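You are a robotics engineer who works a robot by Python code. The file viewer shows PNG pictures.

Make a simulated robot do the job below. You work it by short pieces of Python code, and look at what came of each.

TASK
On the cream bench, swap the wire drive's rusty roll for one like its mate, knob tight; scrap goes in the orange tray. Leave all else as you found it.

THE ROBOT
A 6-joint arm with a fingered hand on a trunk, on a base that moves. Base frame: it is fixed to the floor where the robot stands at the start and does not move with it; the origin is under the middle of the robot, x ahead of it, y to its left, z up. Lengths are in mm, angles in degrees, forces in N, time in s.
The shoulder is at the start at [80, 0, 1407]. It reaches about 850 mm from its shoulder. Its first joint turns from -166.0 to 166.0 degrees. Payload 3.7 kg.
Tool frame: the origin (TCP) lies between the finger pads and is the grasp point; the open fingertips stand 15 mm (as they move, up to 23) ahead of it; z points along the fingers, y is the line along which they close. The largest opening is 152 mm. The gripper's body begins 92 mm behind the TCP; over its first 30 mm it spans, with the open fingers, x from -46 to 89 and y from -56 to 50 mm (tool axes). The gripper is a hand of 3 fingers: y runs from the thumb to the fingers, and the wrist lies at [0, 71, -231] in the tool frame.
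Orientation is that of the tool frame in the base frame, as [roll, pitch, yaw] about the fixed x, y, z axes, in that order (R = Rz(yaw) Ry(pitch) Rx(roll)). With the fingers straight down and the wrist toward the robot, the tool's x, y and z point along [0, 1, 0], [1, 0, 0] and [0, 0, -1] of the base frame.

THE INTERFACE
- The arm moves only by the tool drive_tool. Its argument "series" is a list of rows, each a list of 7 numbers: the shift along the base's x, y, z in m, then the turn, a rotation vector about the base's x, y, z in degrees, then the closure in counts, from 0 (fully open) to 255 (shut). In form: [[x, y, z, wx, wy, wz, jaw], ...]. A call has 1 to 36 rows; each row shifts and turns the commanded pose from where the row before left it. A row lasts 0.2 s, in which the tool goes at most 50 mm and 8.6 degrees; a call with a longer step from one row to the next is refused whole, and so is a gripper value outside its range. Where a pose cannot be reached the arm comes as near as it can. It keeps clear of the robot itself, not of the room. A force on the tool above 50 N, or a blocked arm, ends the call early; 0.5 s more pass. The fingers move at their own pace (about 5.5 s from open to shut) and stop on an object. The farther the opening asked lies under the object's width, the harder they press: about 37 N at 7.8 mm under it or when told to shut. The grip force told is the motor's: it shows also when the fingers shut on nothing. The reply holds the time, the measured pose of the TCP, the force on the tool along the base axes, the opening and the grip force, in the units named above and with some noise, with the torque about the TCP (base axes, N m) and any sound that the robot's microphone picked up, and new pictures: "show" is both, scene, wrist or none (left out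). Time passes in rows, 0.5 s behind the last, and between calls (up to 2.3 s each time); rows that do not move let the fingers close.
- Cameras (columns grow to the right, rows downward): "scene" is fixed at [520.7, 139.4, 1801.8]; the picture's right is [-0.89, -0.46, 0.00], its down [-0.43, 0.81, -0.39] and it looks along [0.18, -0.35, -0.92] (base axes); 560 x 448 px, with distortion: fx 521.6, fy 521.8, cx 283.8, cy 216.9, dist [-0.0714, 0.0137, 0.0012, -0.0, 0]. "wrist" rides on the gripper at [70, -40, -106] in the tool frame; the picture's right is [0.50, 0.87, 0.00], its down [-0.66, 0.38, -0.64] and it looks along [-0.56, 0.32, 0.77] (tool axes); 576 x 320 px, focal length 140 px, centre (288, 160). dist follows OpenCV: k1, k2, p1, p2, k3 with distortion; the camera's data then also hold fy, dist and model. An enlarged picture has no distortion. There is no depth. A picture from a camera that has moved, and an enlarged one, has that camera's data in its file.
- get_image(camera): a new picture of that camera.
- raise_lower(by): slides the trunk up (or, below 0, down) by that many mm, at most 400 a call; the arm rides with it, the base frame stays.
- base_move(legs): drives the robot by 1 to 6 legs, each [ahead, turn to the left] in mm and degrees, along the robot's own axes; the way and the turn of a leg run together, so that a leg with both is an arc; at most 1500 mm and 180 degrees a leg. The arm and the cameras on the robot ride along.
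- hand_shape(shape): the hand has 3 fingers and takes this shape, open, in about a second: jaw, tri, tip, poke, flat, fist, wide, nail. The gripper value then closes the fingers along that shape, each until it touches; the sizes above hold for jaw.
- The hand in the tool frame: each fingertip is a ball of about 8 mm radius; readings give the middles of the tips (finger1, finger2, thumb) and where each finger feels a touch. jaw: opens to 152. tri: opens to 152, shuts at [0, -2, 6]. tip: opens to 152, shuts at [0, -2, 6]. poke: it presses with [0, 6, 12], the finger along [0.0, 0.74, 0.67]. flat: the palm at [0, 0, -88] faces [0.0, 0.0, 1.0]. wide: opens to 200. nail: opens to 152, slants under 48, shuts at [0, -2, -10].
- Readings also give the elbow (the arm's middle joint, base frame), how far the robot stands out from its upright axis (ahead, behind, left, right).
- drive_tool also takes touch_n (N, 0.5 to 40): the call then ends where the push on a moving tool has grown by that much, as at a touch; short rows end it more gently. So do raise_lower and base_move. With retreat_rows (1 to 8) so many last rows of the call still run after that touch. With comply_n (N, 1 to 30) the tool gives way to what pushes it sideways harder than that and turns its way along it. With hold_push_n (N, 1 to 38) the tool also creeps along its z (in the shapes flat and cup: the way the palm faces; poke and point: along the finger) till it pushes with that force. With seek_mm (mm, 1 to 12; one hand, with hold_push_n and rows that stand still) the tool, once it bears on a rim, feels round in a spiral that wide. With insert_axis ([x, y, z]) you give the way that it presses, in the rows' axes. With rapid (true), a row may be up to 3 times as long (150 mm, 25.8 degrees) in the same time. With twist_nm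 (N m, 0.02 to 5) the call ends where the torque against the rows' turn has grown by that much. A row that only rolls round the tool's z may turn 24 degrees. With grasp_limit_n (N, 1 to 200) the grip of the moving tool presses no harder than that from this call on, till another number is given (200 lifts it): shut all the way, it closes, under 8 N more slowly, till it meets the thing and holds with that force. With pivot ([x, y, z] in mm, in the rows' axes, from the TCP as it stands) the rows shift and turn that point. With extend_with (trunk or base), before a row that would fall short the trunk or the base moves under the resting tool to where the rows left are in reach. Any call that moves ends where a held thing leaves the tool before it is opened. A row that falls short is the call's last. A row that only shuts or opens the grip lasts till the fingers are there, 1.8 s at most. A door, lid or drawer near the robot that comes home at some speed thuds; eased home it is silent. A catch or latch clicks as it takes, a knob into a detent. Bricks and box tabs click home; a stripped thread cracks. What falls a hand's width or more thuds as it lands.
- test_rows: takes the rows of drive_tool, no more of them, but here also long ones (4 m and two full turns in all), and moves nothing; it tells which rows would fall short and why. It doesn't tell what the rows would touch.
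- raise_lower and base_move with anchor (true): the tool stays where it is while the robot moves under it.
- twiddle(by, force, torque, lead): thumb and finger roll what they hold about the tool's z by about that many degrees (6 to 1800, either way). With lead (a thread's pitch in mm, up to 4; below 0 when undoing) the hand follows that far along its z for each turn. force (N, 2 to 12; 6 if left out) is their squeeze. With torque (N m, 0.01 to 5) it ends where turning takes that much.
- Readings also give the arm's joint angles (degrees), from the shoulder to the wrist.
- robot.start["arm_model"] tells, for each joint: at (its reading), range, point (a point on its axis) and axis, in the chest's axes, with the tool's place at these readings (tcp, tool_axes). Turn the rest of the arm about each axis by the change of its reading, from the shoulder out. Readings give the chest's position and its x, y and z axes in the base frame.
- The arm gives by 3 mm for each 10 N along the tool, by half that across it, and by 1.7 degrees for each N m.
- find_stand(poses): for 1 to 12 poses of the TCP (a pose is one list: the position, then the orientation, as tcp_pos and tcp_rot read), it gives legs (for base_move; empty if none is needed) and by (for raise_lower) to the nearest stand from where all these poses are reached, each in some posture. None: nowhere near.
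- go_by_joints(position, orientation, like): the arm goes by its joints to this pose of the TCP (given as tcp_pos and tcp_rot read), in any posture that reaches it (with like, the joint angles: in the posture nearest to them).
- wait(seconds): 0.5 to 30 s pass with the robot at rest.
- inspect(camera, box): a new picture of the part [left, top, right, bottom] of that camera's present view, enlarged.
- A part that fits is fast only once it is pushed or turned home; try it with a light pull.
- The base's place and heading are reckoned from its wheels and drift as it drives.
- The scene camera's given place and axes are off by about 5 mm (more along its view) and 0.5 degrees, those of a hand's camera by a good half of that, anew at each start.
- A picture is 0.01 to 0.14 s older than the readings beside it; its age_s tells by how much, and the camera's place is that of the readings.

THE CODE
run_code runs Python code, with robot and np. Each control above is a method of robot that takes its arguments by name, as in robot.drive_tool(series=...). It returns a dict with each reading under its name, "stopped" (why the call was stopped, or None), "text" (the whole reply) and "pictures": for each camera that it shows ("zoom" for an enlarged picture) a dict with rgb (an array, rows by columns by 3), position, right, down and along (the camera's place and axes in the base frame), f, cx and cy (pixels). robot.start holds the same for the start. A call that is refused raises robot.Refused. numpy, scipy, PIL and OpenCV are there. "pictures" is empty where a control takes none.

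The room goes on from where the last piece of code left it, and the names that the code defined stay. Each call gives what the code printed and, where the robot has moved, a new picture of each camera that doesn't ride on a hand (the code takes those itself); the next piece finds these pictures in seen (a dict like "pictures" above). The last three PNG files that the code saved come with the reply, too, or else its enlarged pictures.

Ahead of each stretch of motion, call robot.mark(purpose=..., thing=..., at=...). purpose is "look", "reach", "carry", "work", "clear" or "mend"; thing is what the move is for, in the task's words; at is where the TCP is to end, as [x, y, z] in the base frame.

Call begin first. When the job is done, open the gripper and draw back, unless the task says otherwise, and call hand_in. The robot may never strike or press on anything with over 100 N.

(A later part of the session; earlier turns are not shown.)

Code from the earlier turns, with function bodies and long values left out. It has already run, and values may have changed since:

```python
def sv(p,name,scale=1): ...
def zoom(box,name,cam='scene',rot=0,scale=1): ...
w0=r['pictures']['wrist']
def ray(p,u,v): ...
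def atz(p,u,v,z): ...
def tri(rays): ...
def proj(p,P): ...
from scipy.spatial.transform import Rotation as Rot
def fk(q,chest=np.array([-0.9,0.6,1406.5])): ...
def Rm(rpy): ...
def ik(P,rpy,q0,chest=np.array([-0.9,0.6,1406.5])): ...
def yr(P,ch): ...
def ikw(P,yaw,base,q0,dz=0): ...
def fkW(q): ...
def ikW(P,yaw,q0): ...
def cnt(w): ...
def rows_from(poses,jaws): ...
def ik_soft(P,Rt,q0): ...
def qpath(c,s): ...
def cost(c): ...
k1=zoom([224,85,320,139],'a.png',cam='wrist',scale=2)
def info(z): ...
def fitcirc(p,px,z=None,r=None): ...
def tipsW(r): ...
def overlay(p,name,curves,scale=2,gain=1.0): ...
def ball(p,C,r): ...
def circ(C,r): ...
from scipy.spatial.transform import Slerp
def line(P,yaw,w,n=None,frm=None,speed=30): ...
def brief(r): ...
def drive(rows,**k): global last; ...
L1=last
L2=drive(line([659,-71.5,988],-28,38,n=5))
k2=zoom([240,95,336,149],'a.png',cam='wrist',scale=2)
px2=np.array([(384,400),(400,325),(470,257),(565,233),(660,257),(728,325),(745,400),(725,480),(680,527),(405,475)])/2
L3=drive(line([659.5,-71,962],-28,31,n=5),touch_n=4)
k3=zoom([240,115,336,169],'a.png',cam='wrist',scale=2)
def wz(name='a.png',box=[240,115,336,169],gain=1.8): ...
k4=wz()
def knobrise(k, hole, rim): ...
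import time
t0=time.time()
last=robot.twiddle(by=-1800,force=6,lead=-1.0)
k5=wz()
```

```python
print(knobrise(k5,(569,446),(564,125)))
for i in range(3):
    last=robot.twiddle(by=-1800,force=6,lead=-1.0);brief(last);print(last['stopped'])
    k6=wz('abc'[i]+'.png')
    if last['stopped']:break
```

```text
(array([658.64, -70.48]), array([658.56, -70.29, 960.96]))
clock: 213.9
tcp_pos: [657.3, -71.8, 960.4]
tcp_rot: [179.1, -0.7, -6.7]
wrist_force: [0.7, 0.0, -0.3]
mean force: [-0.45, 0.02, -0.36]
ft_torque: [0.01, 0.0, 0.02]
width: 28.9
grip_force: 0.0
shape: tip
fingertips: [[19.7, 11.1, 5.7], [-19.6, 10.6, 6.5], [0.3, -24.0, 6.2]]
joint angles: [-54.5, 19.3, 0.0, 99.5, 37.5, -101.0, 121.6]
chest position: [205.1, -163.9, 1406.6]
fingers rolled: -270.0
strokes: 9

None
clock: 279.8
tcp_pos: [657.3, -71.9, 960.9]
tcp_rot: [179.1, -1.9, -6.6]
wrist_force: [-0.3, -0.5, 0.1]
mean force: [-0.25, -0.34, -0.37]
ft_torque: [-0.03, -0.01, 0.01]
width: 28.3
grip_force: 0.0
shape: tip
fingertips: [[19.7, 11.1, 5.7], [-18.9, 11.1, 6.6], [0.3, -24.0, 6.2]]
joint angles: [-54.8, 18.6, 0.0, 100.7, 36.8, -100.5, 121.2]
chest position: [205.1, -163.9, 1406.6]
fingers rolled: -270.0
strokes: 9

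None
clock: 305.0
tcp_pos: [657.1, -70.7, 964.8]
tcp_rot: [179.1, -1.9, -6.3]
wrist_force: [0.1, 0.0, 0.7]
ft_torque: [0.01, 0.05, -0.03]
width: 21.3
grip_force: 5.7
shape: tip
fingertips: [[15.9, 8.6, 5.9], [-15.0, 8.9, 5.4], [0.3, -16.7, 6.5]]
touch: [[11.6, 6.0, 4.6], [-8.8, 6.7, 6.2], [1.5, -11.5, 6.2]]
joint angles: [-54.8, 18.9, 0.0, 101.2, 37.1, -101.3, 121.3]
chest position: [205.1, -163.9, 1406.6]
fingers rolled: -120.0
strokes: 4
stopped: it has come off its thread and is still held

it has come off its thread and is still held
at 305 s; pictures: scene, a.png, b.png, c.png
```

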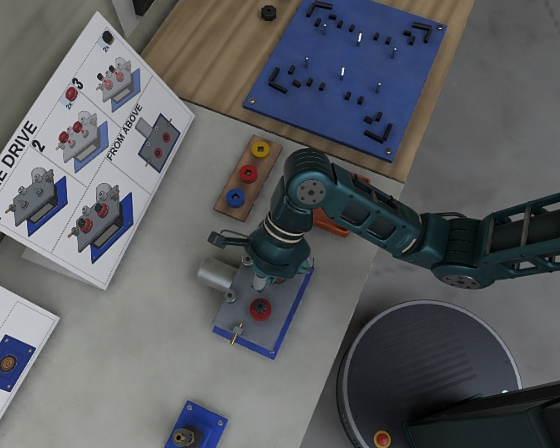

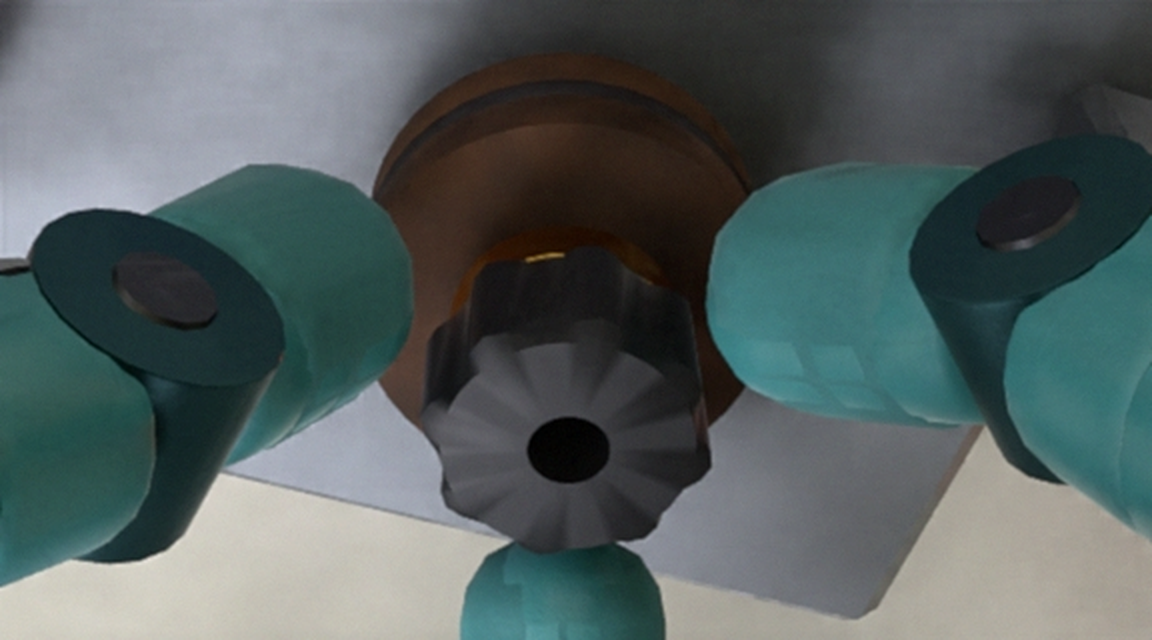

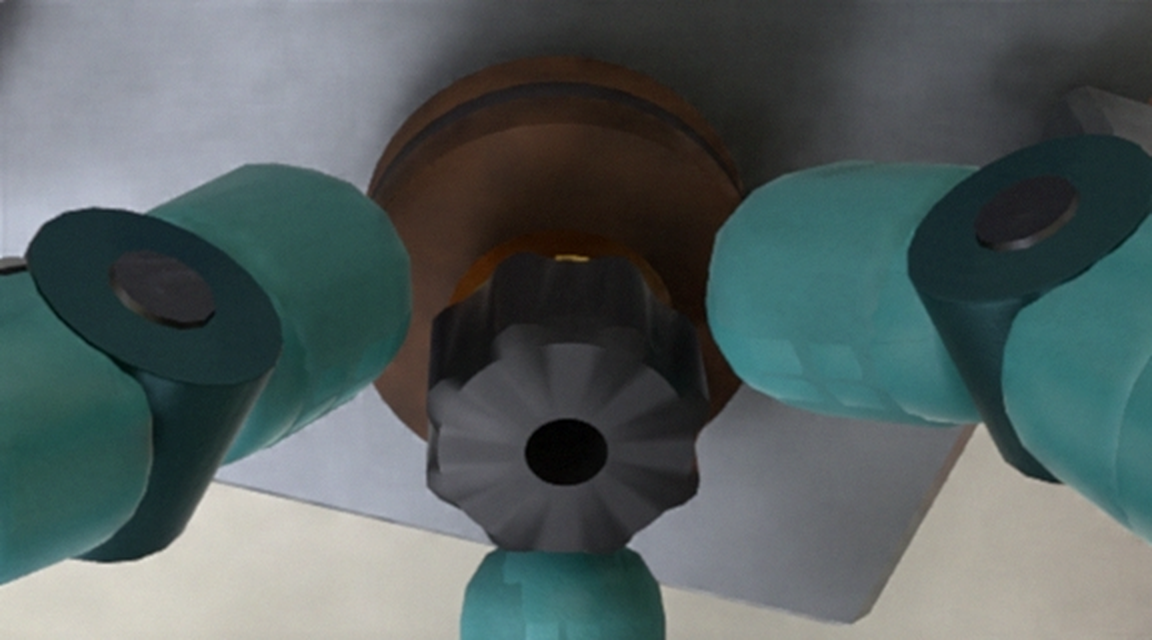

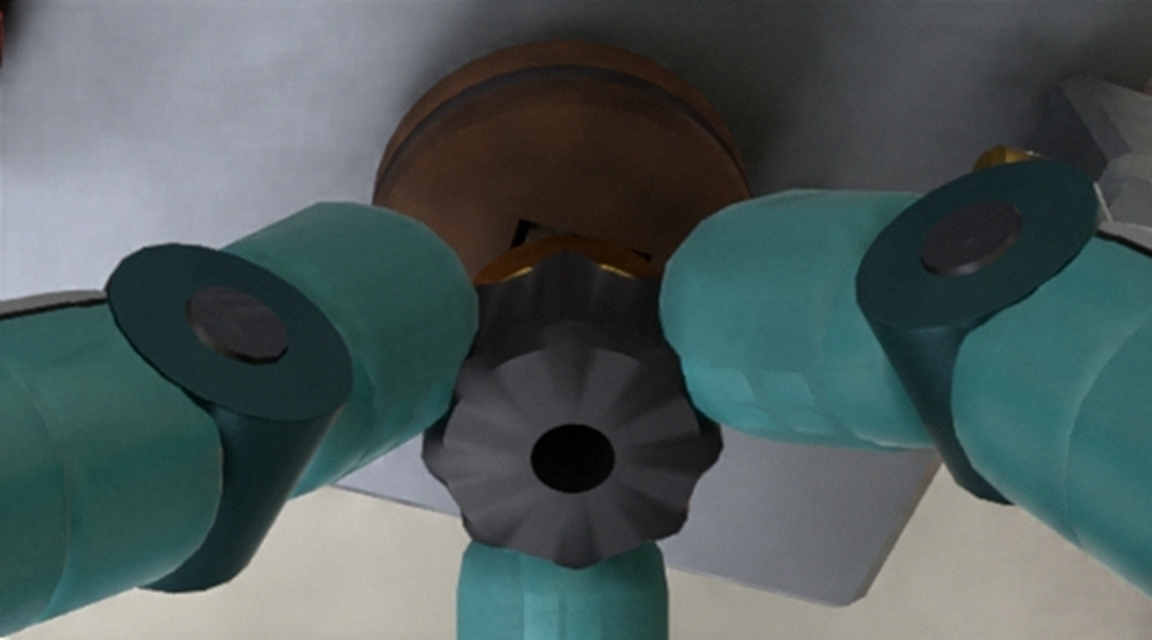

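```python
def path(way,dyaw=0,jaw=255,vmax=32,v0=6,v1=6,acc=5,rad=30,R1=None,yawspan=(0,1),jawf=None):
    P=[np.array(last['tcp_pos'],float)]+[np.array(w,float) for w in way];pts=[P[0]]
    for a,b,c in zip(P[:-2],P[1:-1],P[2:]):
        r1=min(rad,np.linalg.norm(b-a)*.45);r2=min(rad,np.linalg.norm(c-b)*.45)
        s=b-(b-a)/np.linalg.norm(b-a)*r1;e=b+(c-b)/np.linalg.norm(c-b)*r2
        for t in np.linspace(0,1,15):pts.append((1-t)**2*s+2*t*(1-t)*b+t*t*e)
    pts.append(P[-1]);pts=np.array(pts);L=np.r_[0,np.cumsum(np.linalg.norm(np.diff(pts,axis=0),axis=1))]
    ss=[0]
    while ss[-1]<L[-1]:
        s=ss[-1];ss.append(s+min(vmax,np.sqrt(v0**2+2*acc*s),np.sqrt(v1**2+2*acc*max(0,L[-1]-s-v1))))
    ss=np.array(ss)*L[-1]/ss[-1]
    R0=Rm(last['tcp_rot'])
    if R1 is None:R1=Rot.from_euler('z',dyaw,degrees=True).as_matrix()@R0
    sl=Slerp([0,1],Rot.from_matrix([R0,R1]));ps=[]
    for s in ss:
        u=np.clip((s/L[-1]-yawspan[0])/(yawspan[1]-yawspan[0]),0,1)
        ps.append((np.array([np.interp(s,L,pts[:,i]) for i in range(3)]),sl(u).as_matrix()))
    return rows_from(ps,[jawf(s) if jawf else jaw for s in ss[1:]])
Loff=last;koff=k6
robot.mark(purpose='carry',thing='knob',at=[750,-179,905])
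rows=path([[657.1,-70.7,998],[750,-179,992],[750,-179,905]],dyaw=-28,v0=4,acc=4,rad=25,yawspan=(0.1,0.65));print(len(rows))
tr=robot.test_rows(series=rows)['text'];print(tr);assert tr.startswith('every row')
L7=drive(rows,grasp_limit_n=8,show='wrist');w7=L7['pictures']['wrist'];sv(w7,'a.png',2)
k7=wz('b.png')
zr2=zoom([257,252,297,292],'c.png',scale=2)
```

```text
15
every row is in reach
fingertips at the last pose, as now bent (base frame): [[758.0, -196.0, 899.0], [733.0, -179.0, 899.0], [760.0, -166.0, 898.0]]
clock: 308.3
tcp_pos: [750.5, -179.8, 904.1]
tcp_rot: [179.1, -1.9, -34.3]
wrist_force: [1.0, 0.5, -1.1]
ft_torque: [0.01, 0.0, 0.01]
width: 20.0
grip_force: 7.9
shape: tip
fingertips: [[15.9, 8.6, 5.9], [-15.0, 8.9, 5.4], [0.3, -16.7, 6.5]]
touch: [[11.2, 5.9, 5.0], [-8.9, 7.4, 6.0], [0.2, -10.7, 6.2]]
joint angles: [-41.2, 25.7, 0.0, 76.7, 31.6, -79.2, 122.7]
joints allow a turn about the tool's z of: [40.0, -90.0]
chest position: [205.2, -164.0, 1406.6]
at 308 s; pictures: scene, a.png, b.png, c.png
```

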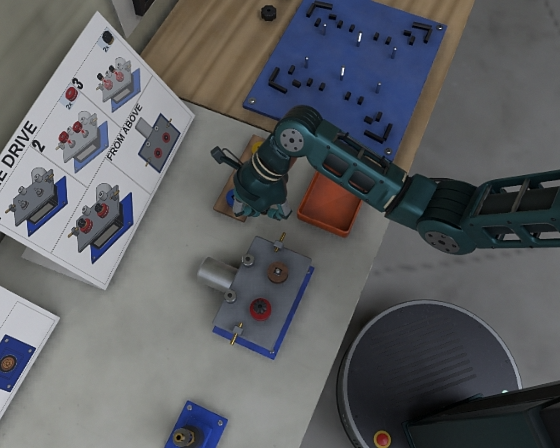

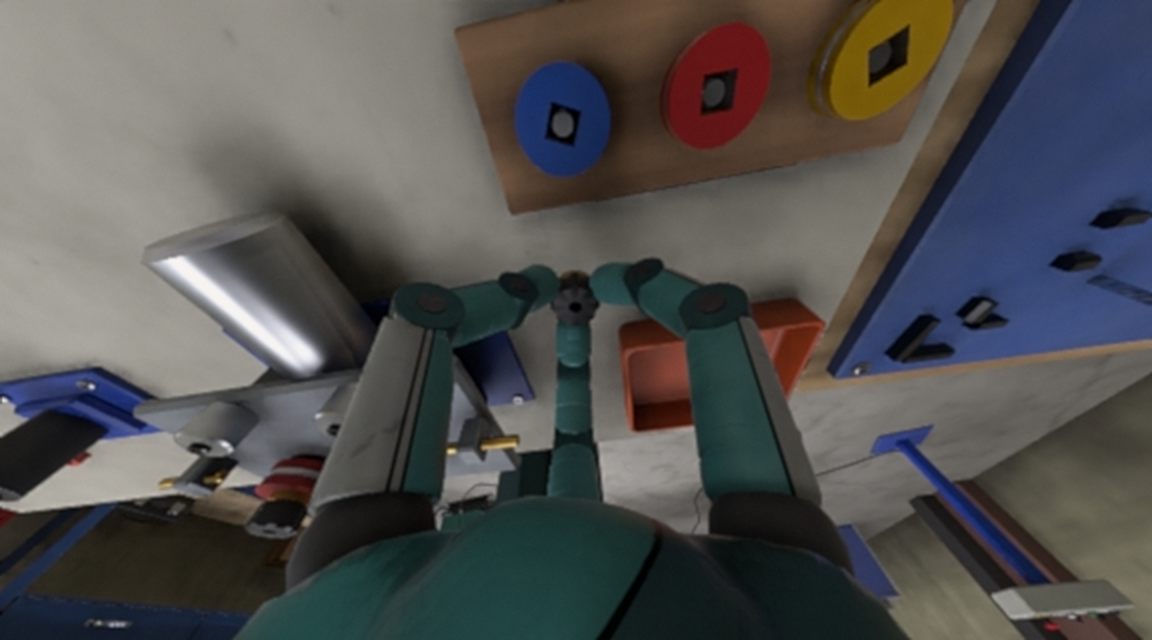

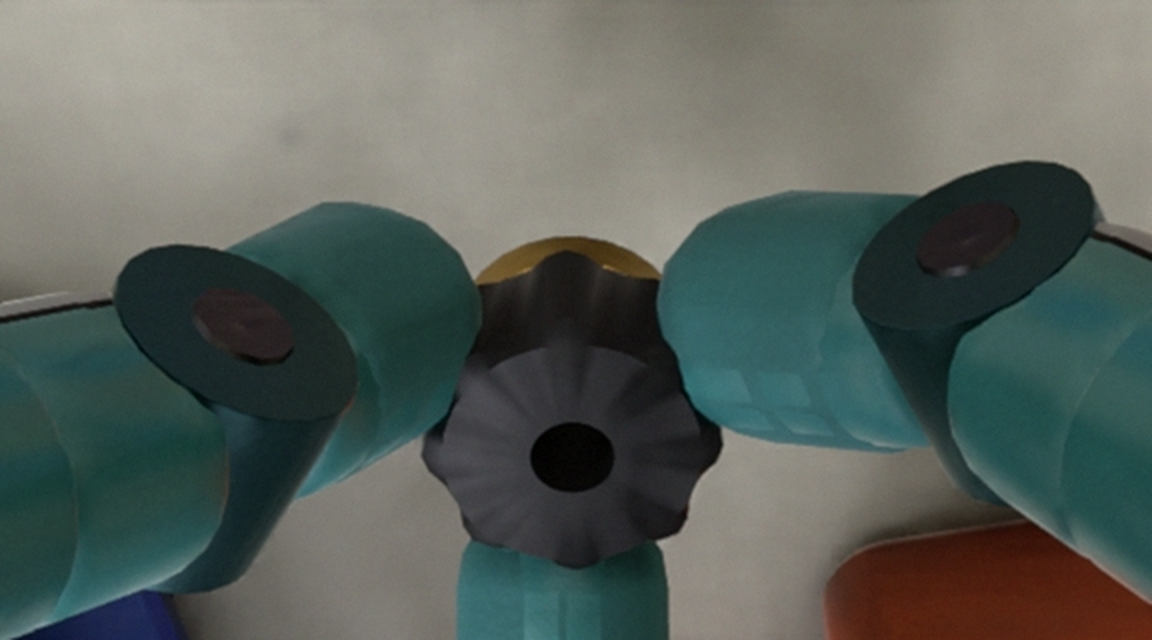

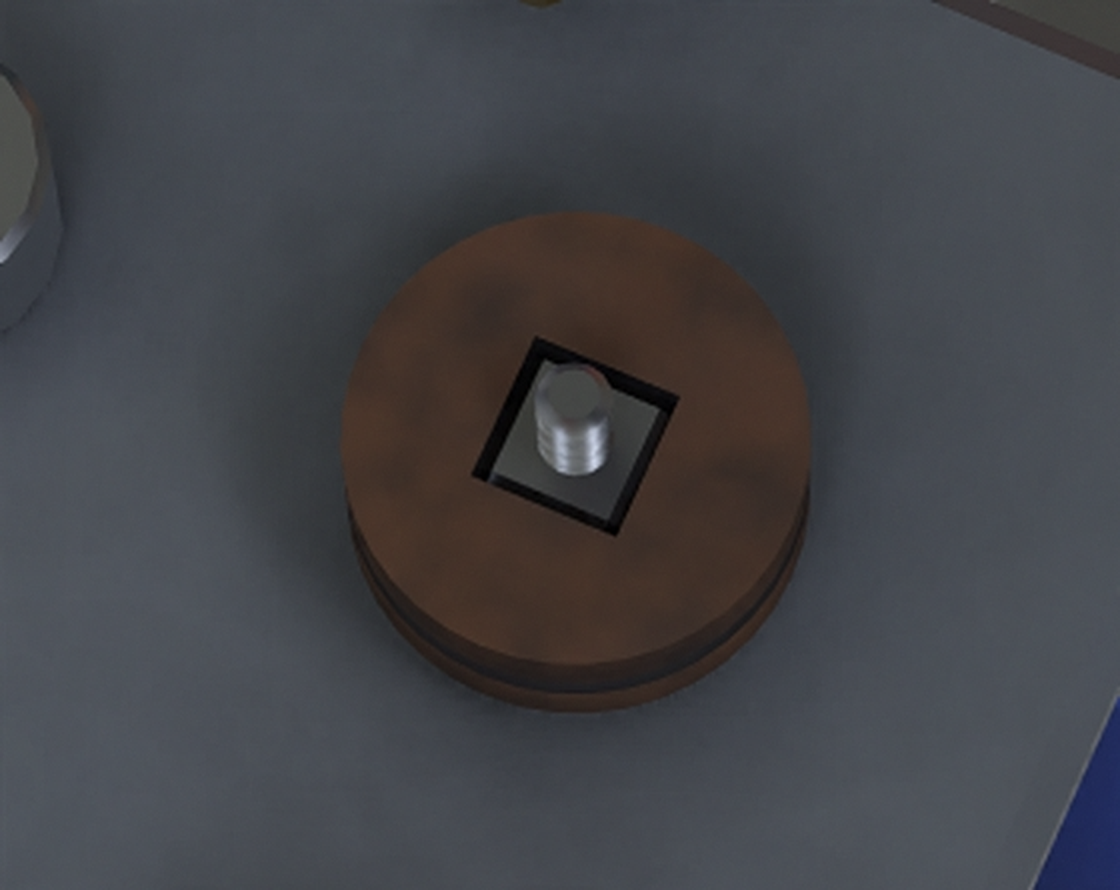

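```python
sp1=wz('a.png',box=[295,5,425,80],gain=1.3)
cs=[atz(zr2,u/2,v/2,944) for u,v in[(537,336),(680,398),(616,536),(471,474)]]
def sq(cs):
    an=[];ls=[]
    for i in range(4):
        d=cs[(i+1)%4]-cs[i];an.append((np.degrees(np.arctan2(d[1],d[0]))+45)%90-45);ls.append(np.linalg.norm(d))
    print('centre',np.mean(cs,0),'sides',np.array(ls),'angles',np.array(an),'mean',round(np.mean(an),2))
sq(cs)
robot.mark(purpose='carry',thing='knob',at=[750,-179,868])
rows=[[0,0,-d/1000,0,0,0,255] for d in [5,5,5,5,4,3,2,2,2,2,2,2,2,2,2]]
L8=drive(rows,touch_n=2.5)
sp2=wz('b.png',box=[295,0,455,90],gain=1.3)
k8=wz('c.png')
```

```text
centre [652.87 -89.75 944.  ] sides [12.12 12.06 12.2  12.15] angles [3.4  3.76 3.82 3.38] mean 3.59
clock: 311.5
tcp_pos: [749.0, -180.0, 867.8]
tcp_rot: [179.1, -1.9, -34.3]
wrist_force: [-0.4, -0.2, 0.5]
ft_torque: [0.01, -0.01, 0.03]
width: 20.0
grip_force: 7.9
shape: tip
fingertips: [[15.9, 8.6, 5.9], [-15.0, 8.9, 5.4], [0.3, -16.7, 6.5]]
touch: [[11.5, 6.3, 5.1], [-8.1, 6.9, 5.8], [0.8, -10.7, 6.0]]
joint angles: [-41.1, 25.6, 0.0, 68.9, 32.7, -72.5, 118.2]
joints allow a turn about the tool's z of: [40.0, -70.0]
chest position: [204.9, -163.9, 1406.6]
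stopped in row 13: the force on the tool changed by as much as was asked; the commanded pose now lies on the row's line, as far along as the tool got
at 311 s; pictures: scene, a.png, b.png, c.png
```

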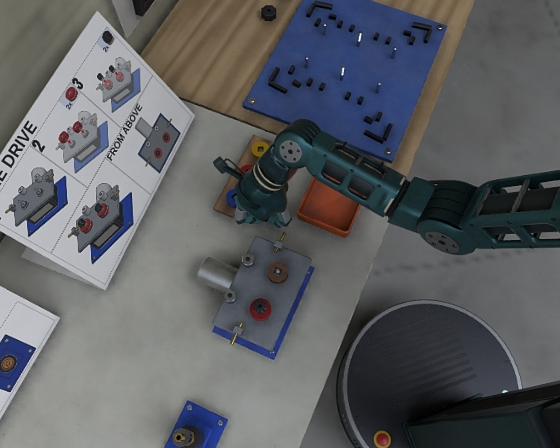

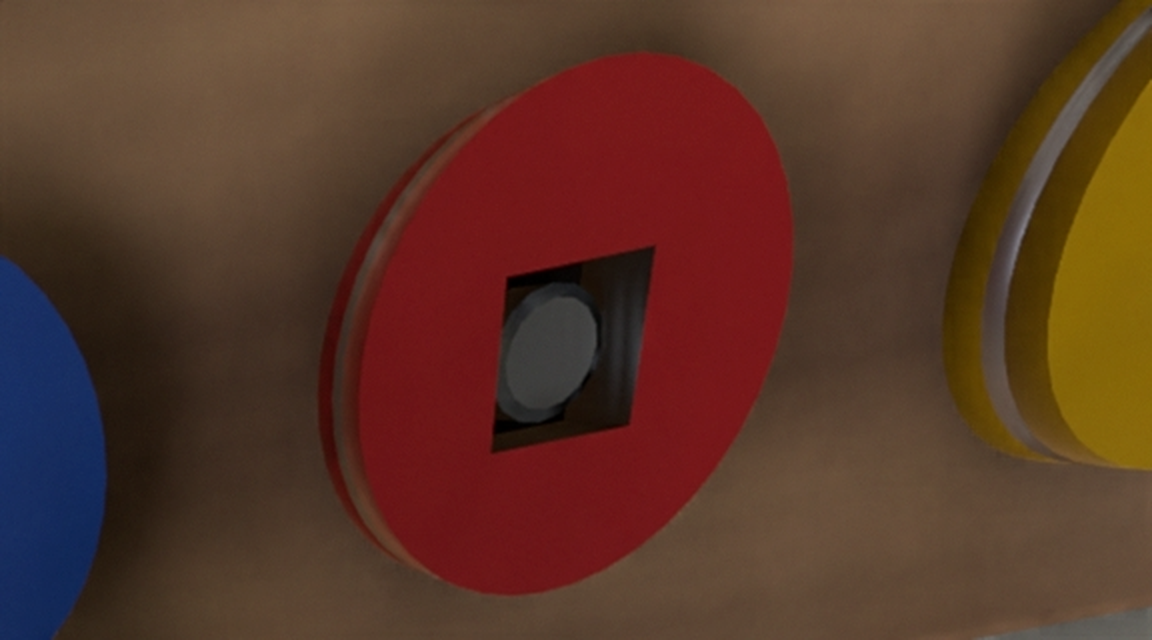

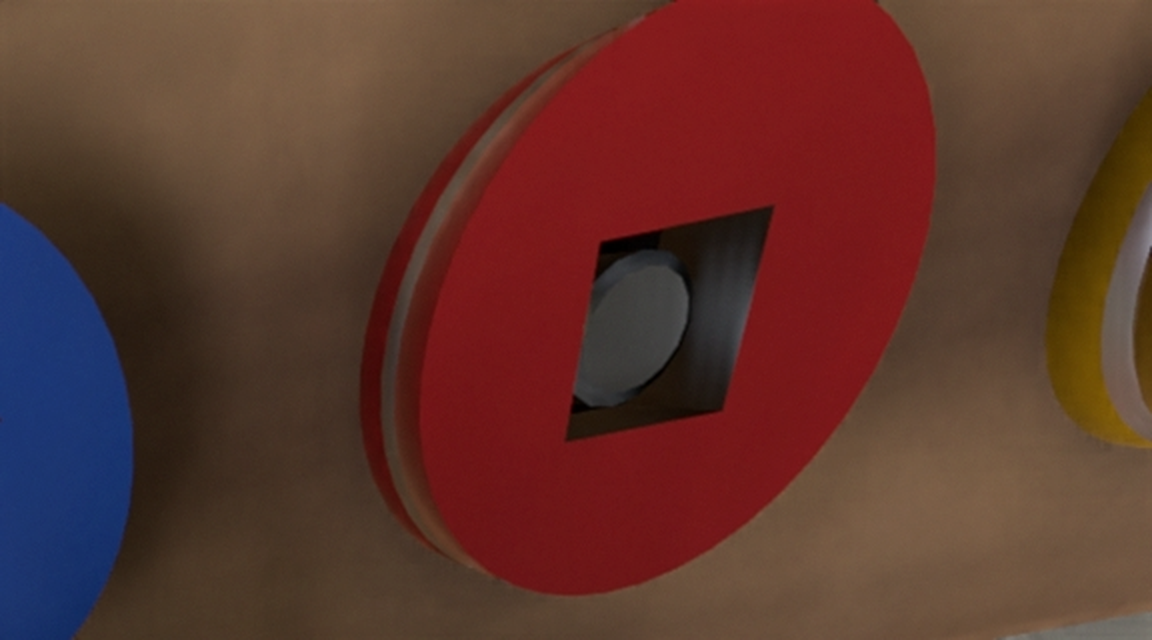

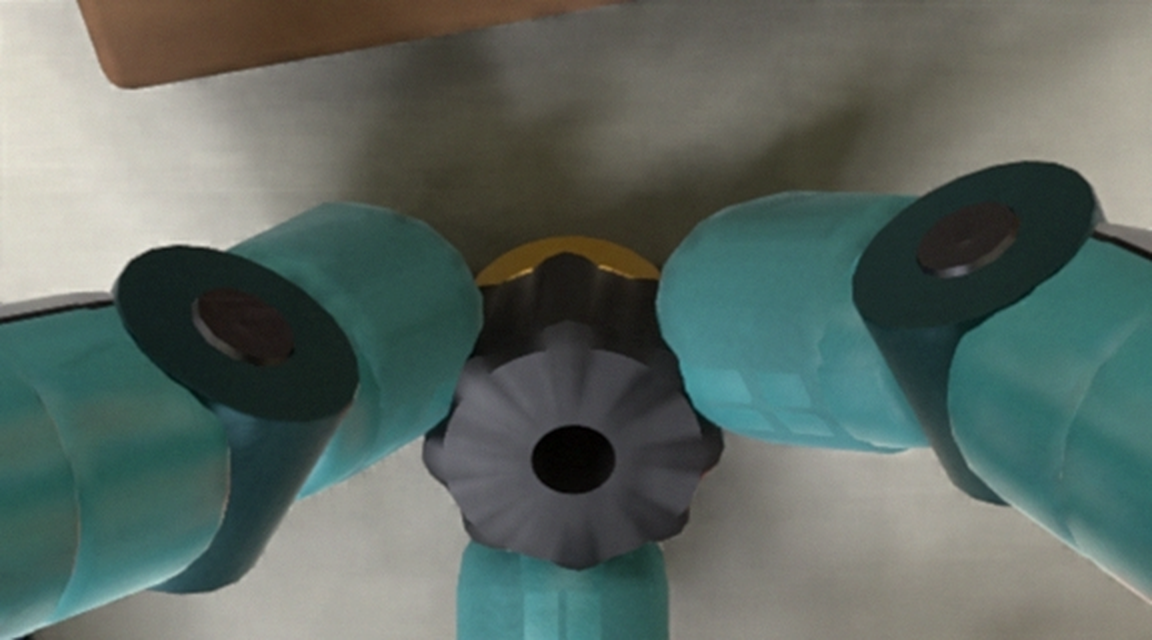

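```python
c1=[(507,277),(656,245),(629,425),(491,453)];c2=[(599,241),(774,205),(723,410),(565,441)]
cs=[tri([ray(sp1,a[0]/2,a[1]/2),ray(sp2,b[0]/2,b[1]/2)])[0] for a,b in zip(c1,c2)];sq(cs)
for z in (876,879):
    sq([atz(sp1,u/2,v/2,z) for u,v in c1]);sq([atz(sp2,u/2,v/2,z) for u,v in c2])
robot.mark(purpose='clear',thing='knob',at=[749,-180,868])
drive([[0,0,0,0,0,0,cnt(33)]])
robot.mark(purpose='reach',thing='rusty roll',at=[659,-71,975])
rows=path([[749,-180,990],[665,-78,992],[659,-71,975]],R1=Rm([180,0,-53]),v0=5,rad=35,yawspan=(0.4,0.95),jawf=lambda s:cnt(33) if s<25 else cnt(45));print(len(rows))
tr=robot.test_rows(series=rows)['text'];print(tr);assert tr.startswith('every row')
L9=drive(rows)
k9=wz('a.png',box=[240,105,336,159])
k9b=wz('b.png',box=[210,80,390,180])
kn=zoom([240,190,290,230],'c.png',scale=2)
```

```text
centre [ 825.05 -240.68  875.79] sides [12.18 12.63 12.08 12.81] angles [5.2  4.59 6.06 5.12] mean 5.24
centre [ 824.77 -240.6   876.  ] sides [12.63 12.65 12.6  12.64] angles [5.24 5.05 5.21 5.17] mean 5.16
centre [ 825.34 -240.61  876.  ] sides [12.8  12.76 12.8  12.81] angles [4.83 5.71 5.07 5.74] mean 5.34
centre [ 824.87 -239.3   879.  ] sides [12.35 12.37 12.32 12.37] angles [5.24 5.05 5.21 5.17] mean 5.16
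centre [ 825.47 -238.83  879.  ] sides [12.42 12.38 12.42 12.43] angles [4.83 5.71 5.07 5.74] mean 5.34
clock: 312.7
tcp_pos: [749.7, -180.2, 867.5]
tcp_rot: [178.9, -1.9, -34.4]
wrist_force: [0.0, 0.8, -0.6]
mean force: [0.08, -0.17, 0.67]
ft_torque: [-0.02, -0.01, 0.03]
width: 32.8
grip_force: 0.1
shape: tip
fingertips: [[20.8, 12.6, 6.2], [-20.9, 12.5, 6.2], [0.3, -24.3, 5.5]]
joint angles: [-41.1, 25.6, 0.0, 68.8, 32.7, -72.4, 118.2]
joints allow a turn about the tool's z of: [40.0, -70.0]
chest position: [205.0, -164.0, 1406.6]

14
every row is in reach
fingertips at the last pose, as now bent (base frame): [[662.0, -95.0, 969.0], [637.0, -61.0, 969.0], [678.0, -56.0, 969.0]]
clock: 316.0
tcp_pos: [658.8, -69.8, 975.4]
tcp_rot: [-179.7, 0.1, -52.7]
wrist_force: [1.2, 0.5, -0.4]
ft_torque: [0.0, 0.0, 0.01]
width: 45.3
grip_force: 0.0
shape: tip
fingertips: [[25.8, 14.6, 6.0], [-26.4, 15.0, 5.7], [0.7, -31.4, 6.1]]
joint angles: [-59.7, 14.5, 0.0, 110.1, 13.1, -86.2, 163.5]
joints allow a turn about the tool's z of: [0.0, -70.0]
chest position: [205.1, -163.8, 1406.6]
at 316 s; pictures: scene, a.png, b.png, c.png
```

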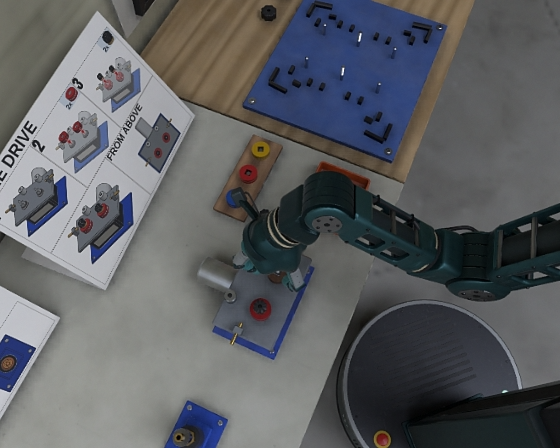

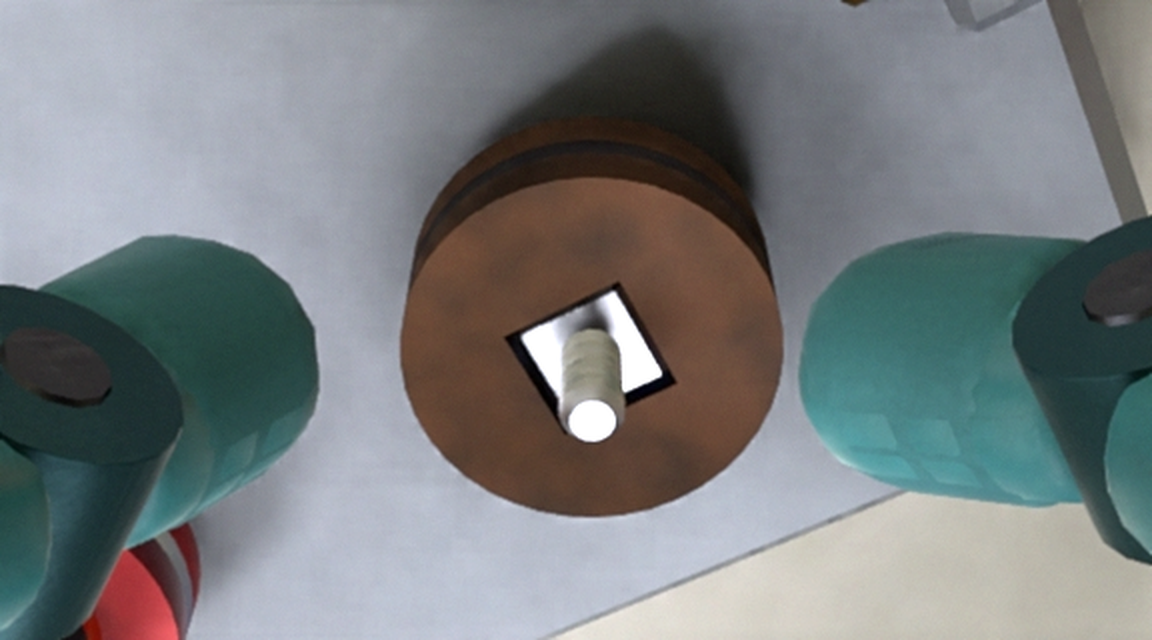

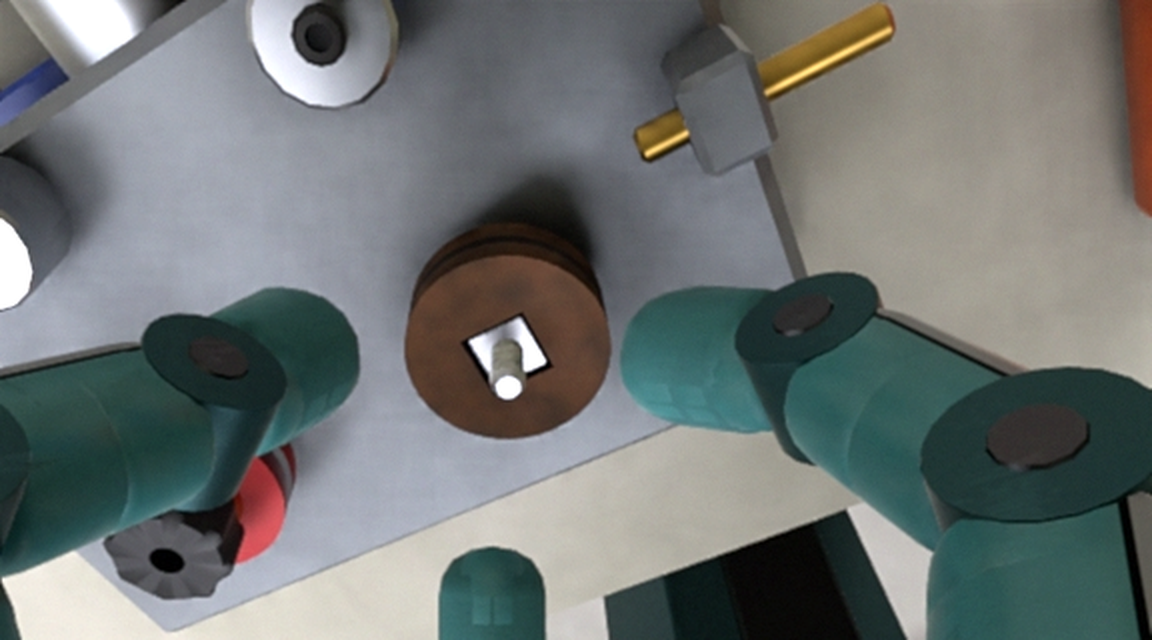

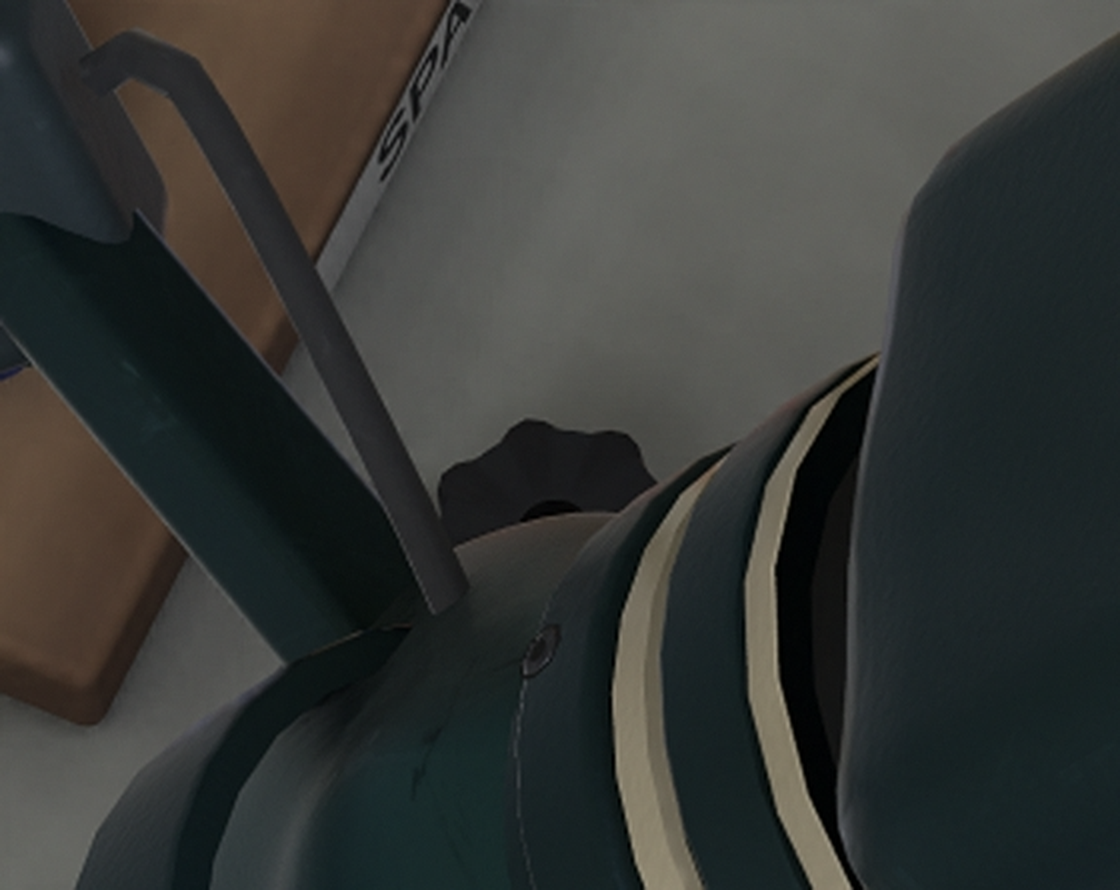

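```python
def camR(k):return np.array([k['right'],k['down'],k['along']]).T
prs=[(robot.start,w0),(L1,k1),(L2,k2),(L3,k3),(Loff,koff),(L7,k7),(L8,k8),(L9,k9)]
ts=[];Rs=[]
for r_,k_ in prs:
    R=Rm(r_['tcp_rot']);ts.append(R.T@(k_['position']-r_['tcp_pos']));Rs.append(R.T@camR(k_))
print(np.array(ts));tC=np.mean(ts,0);RC=Rot.from_matrix(Rs).mean().as_matrix();print(tC)
def tcpk(k):
    R=camR(k)@RC.T;R=Rot.from_matrix(R).as_matrix();return k['position']-R@tC,R
for r_,k_ in prs:
    p,R=tcpk(k_);print(p,Rot.from_matrix(R).as_euler('xyz',degrees=True),r_['tcp_pos'])
px9=np.array([(401,355),(412,282),(480,207),(592,177),(700,205),(770,282),(783,350),(750,445),(680,500),(592,517),(500,497),(430,440)])/2
for z in(940,942,944):print(fitcirc(k9,px9,z=z),fitcirc(k2,px2,z=z))
c=[atz(k9,u/2,v/2,942) for u,v in[(504,337),(619,282),(677,382)]];sq(c+[c[0]+c[2]-c[1]])
for z in (950,952,954):print(atz(k9,592/2,421/2,z))
```

```text
[[  72.1   -39.   -108.2 ]
 [  70.21  -40.7  -107.51]
 [  69.73  -41.31 -107.49]
 [  70.52  -42.28 -107.32]
 [  71.72  -42.29 -105.86]
 [  69.36  -41.37 -107.52]
 [  70.7   -43.13 -107.71]
 [  70.22  -42.97 -106.  ]]
[  70.57  -41.63 -107.2 ]
[ 367.91 -389.45  922.91] [-179.98   -0.06   90.02] [365.3, -391.1, 922.0]
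[ 651.7   -91.08 1027.04] [179.64  -0.19 -37.88] [652.4, -90.9, 1026.8]
[658.03 -71.79 988.05] [-179.79   -0.    -28.  ] [659.0, -71.6, 987.7]
[659.52 -71.15 962.5 ] [179.8    0.21 -28.22] [659.1, -71.7, 962.5]
[658.32 -70.28 963.54] [179.12  -1.85  -6.2 ] [657.1, -70.7, 964.8]
[ 749.25 -179.55  904.45] [178.97  -1.93 -34.3 ] [750.5, -179.8, 904.1]
[ 749.91 -178.99  868.31] [178.99  -1.95 -34.33] [749.0, -180.0, 867.8]
[659.73 -68.2  974.3 ] [-179.56    0.26  -52.78] [658.8, -69.8, 975.4]
(array([659.41, -68.54, 940.  ]), np.float64(18.68), np.float64(0.11)) (array([657.97, -69.75, 940.  ]), np.float64(18.74), np.float64(0.1))
(array([660.48, -68.98, 942.  ]), np.float64(18.42), np.float64(0.11)) (array([659.02, -69.73, 942.  ]), np.float64(18.5), np.float64(0.09))
(array([661.55, -69.43, 944.  ]), np.float64(18.15), np.float64(0.11)) (array([660.07, -69.72, 944.  ]), np.float64(18.25), np.float64(0.09))
centre [660.49 -68.96 942.  ] sides [12.24 12.06 12.24 12.06] angles [5.39 5.78 5.39 5.78] mean 5.58
[658.78 -68.34 950.  ]
[659.94 -68.82 952.  ]
[661.1  -69.31 954.  ]
at 316 s; pictures: none, as the robot has not moved
```

```python
for k in (k3,koff,k7,k9):print(k['f'],k['cx'],k['cy'])
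def intool(k,P):
    p,R=tcpk(k);return R.T@(np.array(P)-p)
for z in (964,966,968):
    P=atz(koff,573/2,458/2,z);print(P,intool(koff,P))
print(knobrise(koff,(573,458),(563,106)))
print('roll in tool',intool(k9,[660.48,-68.98,942]),intool(k2,[659.02,-69.73,942]))
for k in(k7,k9):
    p,R=tcpk(k);print([proj(k,p+R@np.array([0,0,d]))*2 for d in (-2,16,32)])
```

```text
831.0 288.0 266.7
831.0 288.0 266.7
831.0 288.0 266.7
831.0 288.0 325.9
[657.96 -69.31 964.  ] [-0.44 -0.92 -0.49]
[659.29 -68.67 966.  ] [ 0.87 -1.67 -2.46]
[660.61 -68.02 968.  ] [ 2.18 -2.42 -4.43]
(array([659.78, -69.04]), array([659.54, -68.54, 966.38]))
roll in tool [ 1.22  0.13 32.3 ] [-0.09 -2.12 46.06]
[array([585.68, 470.28]), array([584.74, 345.15]), array([584.04, 252.09])]
[array([585.72, 588.56]), array([584.77, 463.44]), array([584.07, 370.39])]
at 316 s; pictures: none, as the robot has not moved
```

```python
G=np.array([0.3,-1.35,0])
def rel(d,fr,jaw,rot=(0,0,0),frxy=None):
    fr=np.array(fr,float)/np.sum(fr);fx=fr if frxy is None else np.array(frxy,float)/np.sum(frxy)
    return [[d[0]*g/1000,d[1]*g/1000,d[2]*f/1000,rot[0]*g,rot[1]*g,rot[2]*g,float(jaw)] for f,g in zip(fr,fx)]
robot.mark(purpose='reach',thing='rusty roll',at=[658.5,-71.5,944.5])
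L10=drive(rel([-0.5,-1.4,-30.5],[4,5,5,5,5,4,2.5],cnt(45),frxy=[1,1,1,0,0,0,0]),touch_n=4)
k10=wz('a.png')
if not L10['stopped']:
    L11=drive([[0,0,0,0,0,0,255]]*2,grasp_limit_n=14)
    k11=wz('b.png');print(tcpk(k10)[0],tcpk(k11)[0])
```

```text
clock: 317.7
tcp_pos: [658.1, -70.7, 944.7]
tcp_rot: [-179.7, 0.1, -52.7]
wrist_force: [-0.2, 0.3, -0.1]
ft_torque: [-0.02, 0.03, -0.03]
width: 45.3
grip_force: 0.0
shape: tip
fingertips: [[25.8, 14.6, 6.0], [-26.4, 15.0, 5.7], [0.7, -31.4, 6.1]]
joint angles: [-59.6, 12.3, 0.0, 106.2, 13.4, -80.3, 162.0]
joints allow a turn about the tool's z of: [10.0, -70.0]
chest position: [205.1, -164.0, 1406.6]

clock: 319.1
tcp_pos: [658.0, -70.8, 944.4]
tcp_rot: [-179.7, 0.1, -52.7]
wrist_force: [0.7, 0.2, -0.2]
mean force: [0.17, 0.16, 0.45]
ft_torque: [0.0, -0.01, -0.05]
width: 34.0
grip_force: 14.2
shape: tip
fingertips: [[20.9, 12.2, 5.6], [-20.7, 12.2, 5.7], [0.6, -22.9, 4.5]]
touch: [[15.9, 9.9, 5.3], [-15.9, 9.9, 6.0], [0.6, -16.4, 5.6]]
joint angles: [-59.6, 12.3, 0.0, 106.2, 13.4, -80.2, 162.0]
joints allow a turn about the tool's z of: [10.0, -70.0]
chest position: [205.1, -163.9, 1406.6]

[657.07 -70.36 944.72] [656.96 -70.45 944.53]
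at 319 s; pictures: scene, a.png, b.png
```

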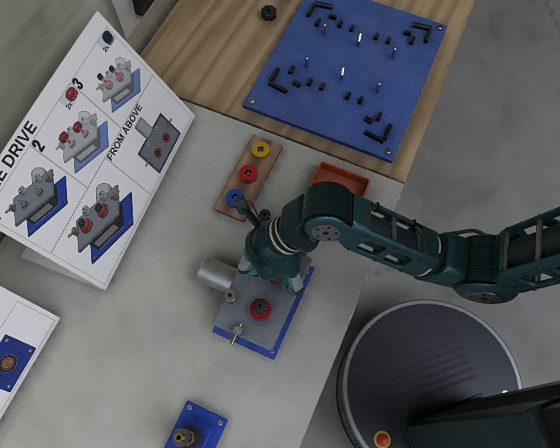

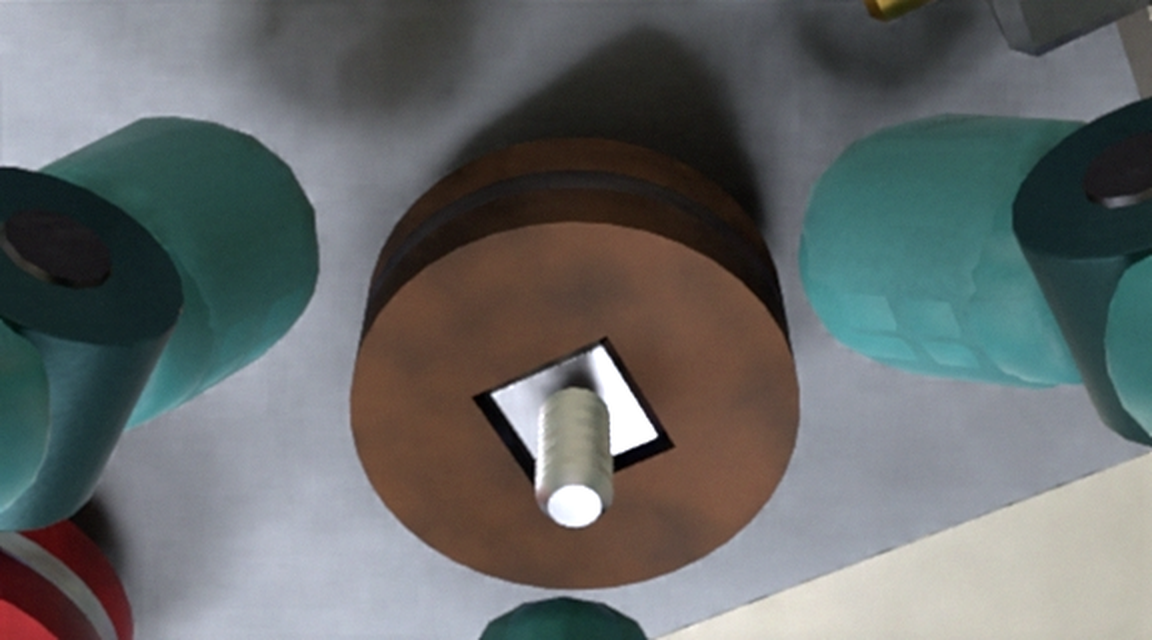

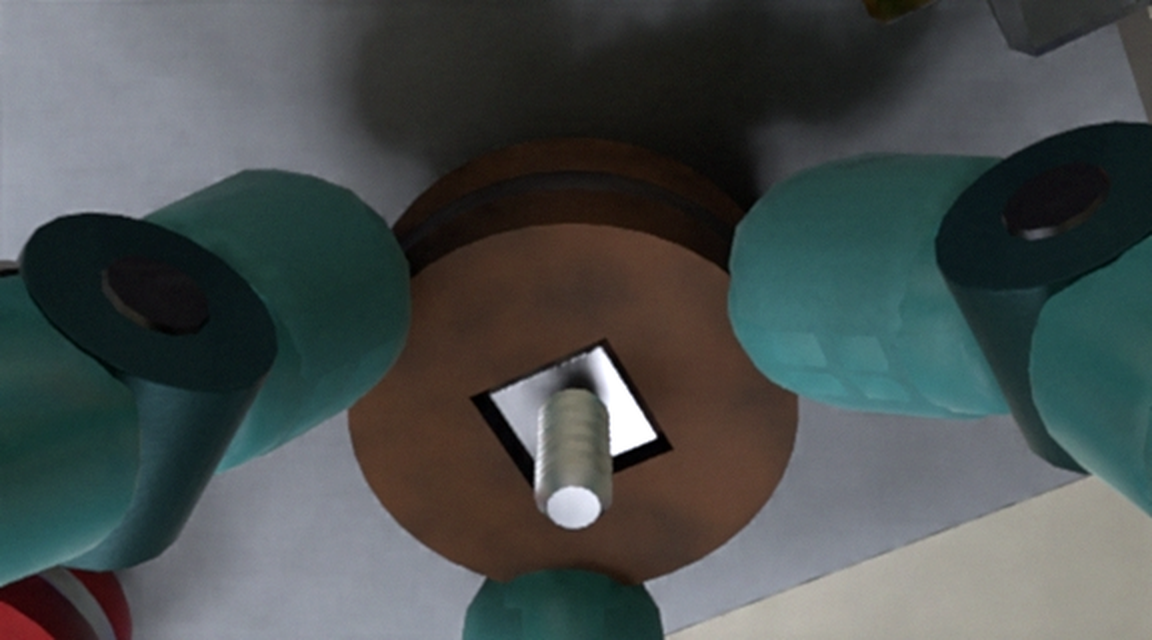

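```python
k11w=robot.inspect(camera='wrist',box=[190,40,390,160])['pictures']['zoom']
robot.mark(purpose='carry',thing='rusty roll',at=[658,-70.8,978])
L12=drive(rel([0,0,33],[2,3,4,4,5,5,5,5],255),touch_n=12)
k12=wz('a.png',box=[240,105,336,159]);k12c=wz('c.png')
k12w=wz('b.png',box=[190,40,390,160])
```

```text
clock: 321.2
tcp_pos: [658.3, -70.9, 976.2]
tcp_rot: [-179.6, 0.3, -52.7]
wrist_force: [-0.5, -0.7, -0.9]
ft_torque: [0.0, 0.02, -0.02]
width: 34.0
grip_force: 14.5
shape: tip
fingertips: [[20.9, 12.2, 5.6], [-20.7, 12.2, 5.7], [0.6, -22.9, 4.5]]
touch: [[15.8, 10.1, 6.0], [-15.6, 10.3, 6.1], [0.3, -18.3, 5.9]]
joint angles: [-59.5, 14.4, 0.0, 111.0, 13.3, -86.9, 163.5]
joints allow a turn about the tool's z of: [0.0, -70.0]
chest position: [205.2, -163.9, 1406.6]
at 321 s; pictures: scene, a.png, c.png, b.png
```

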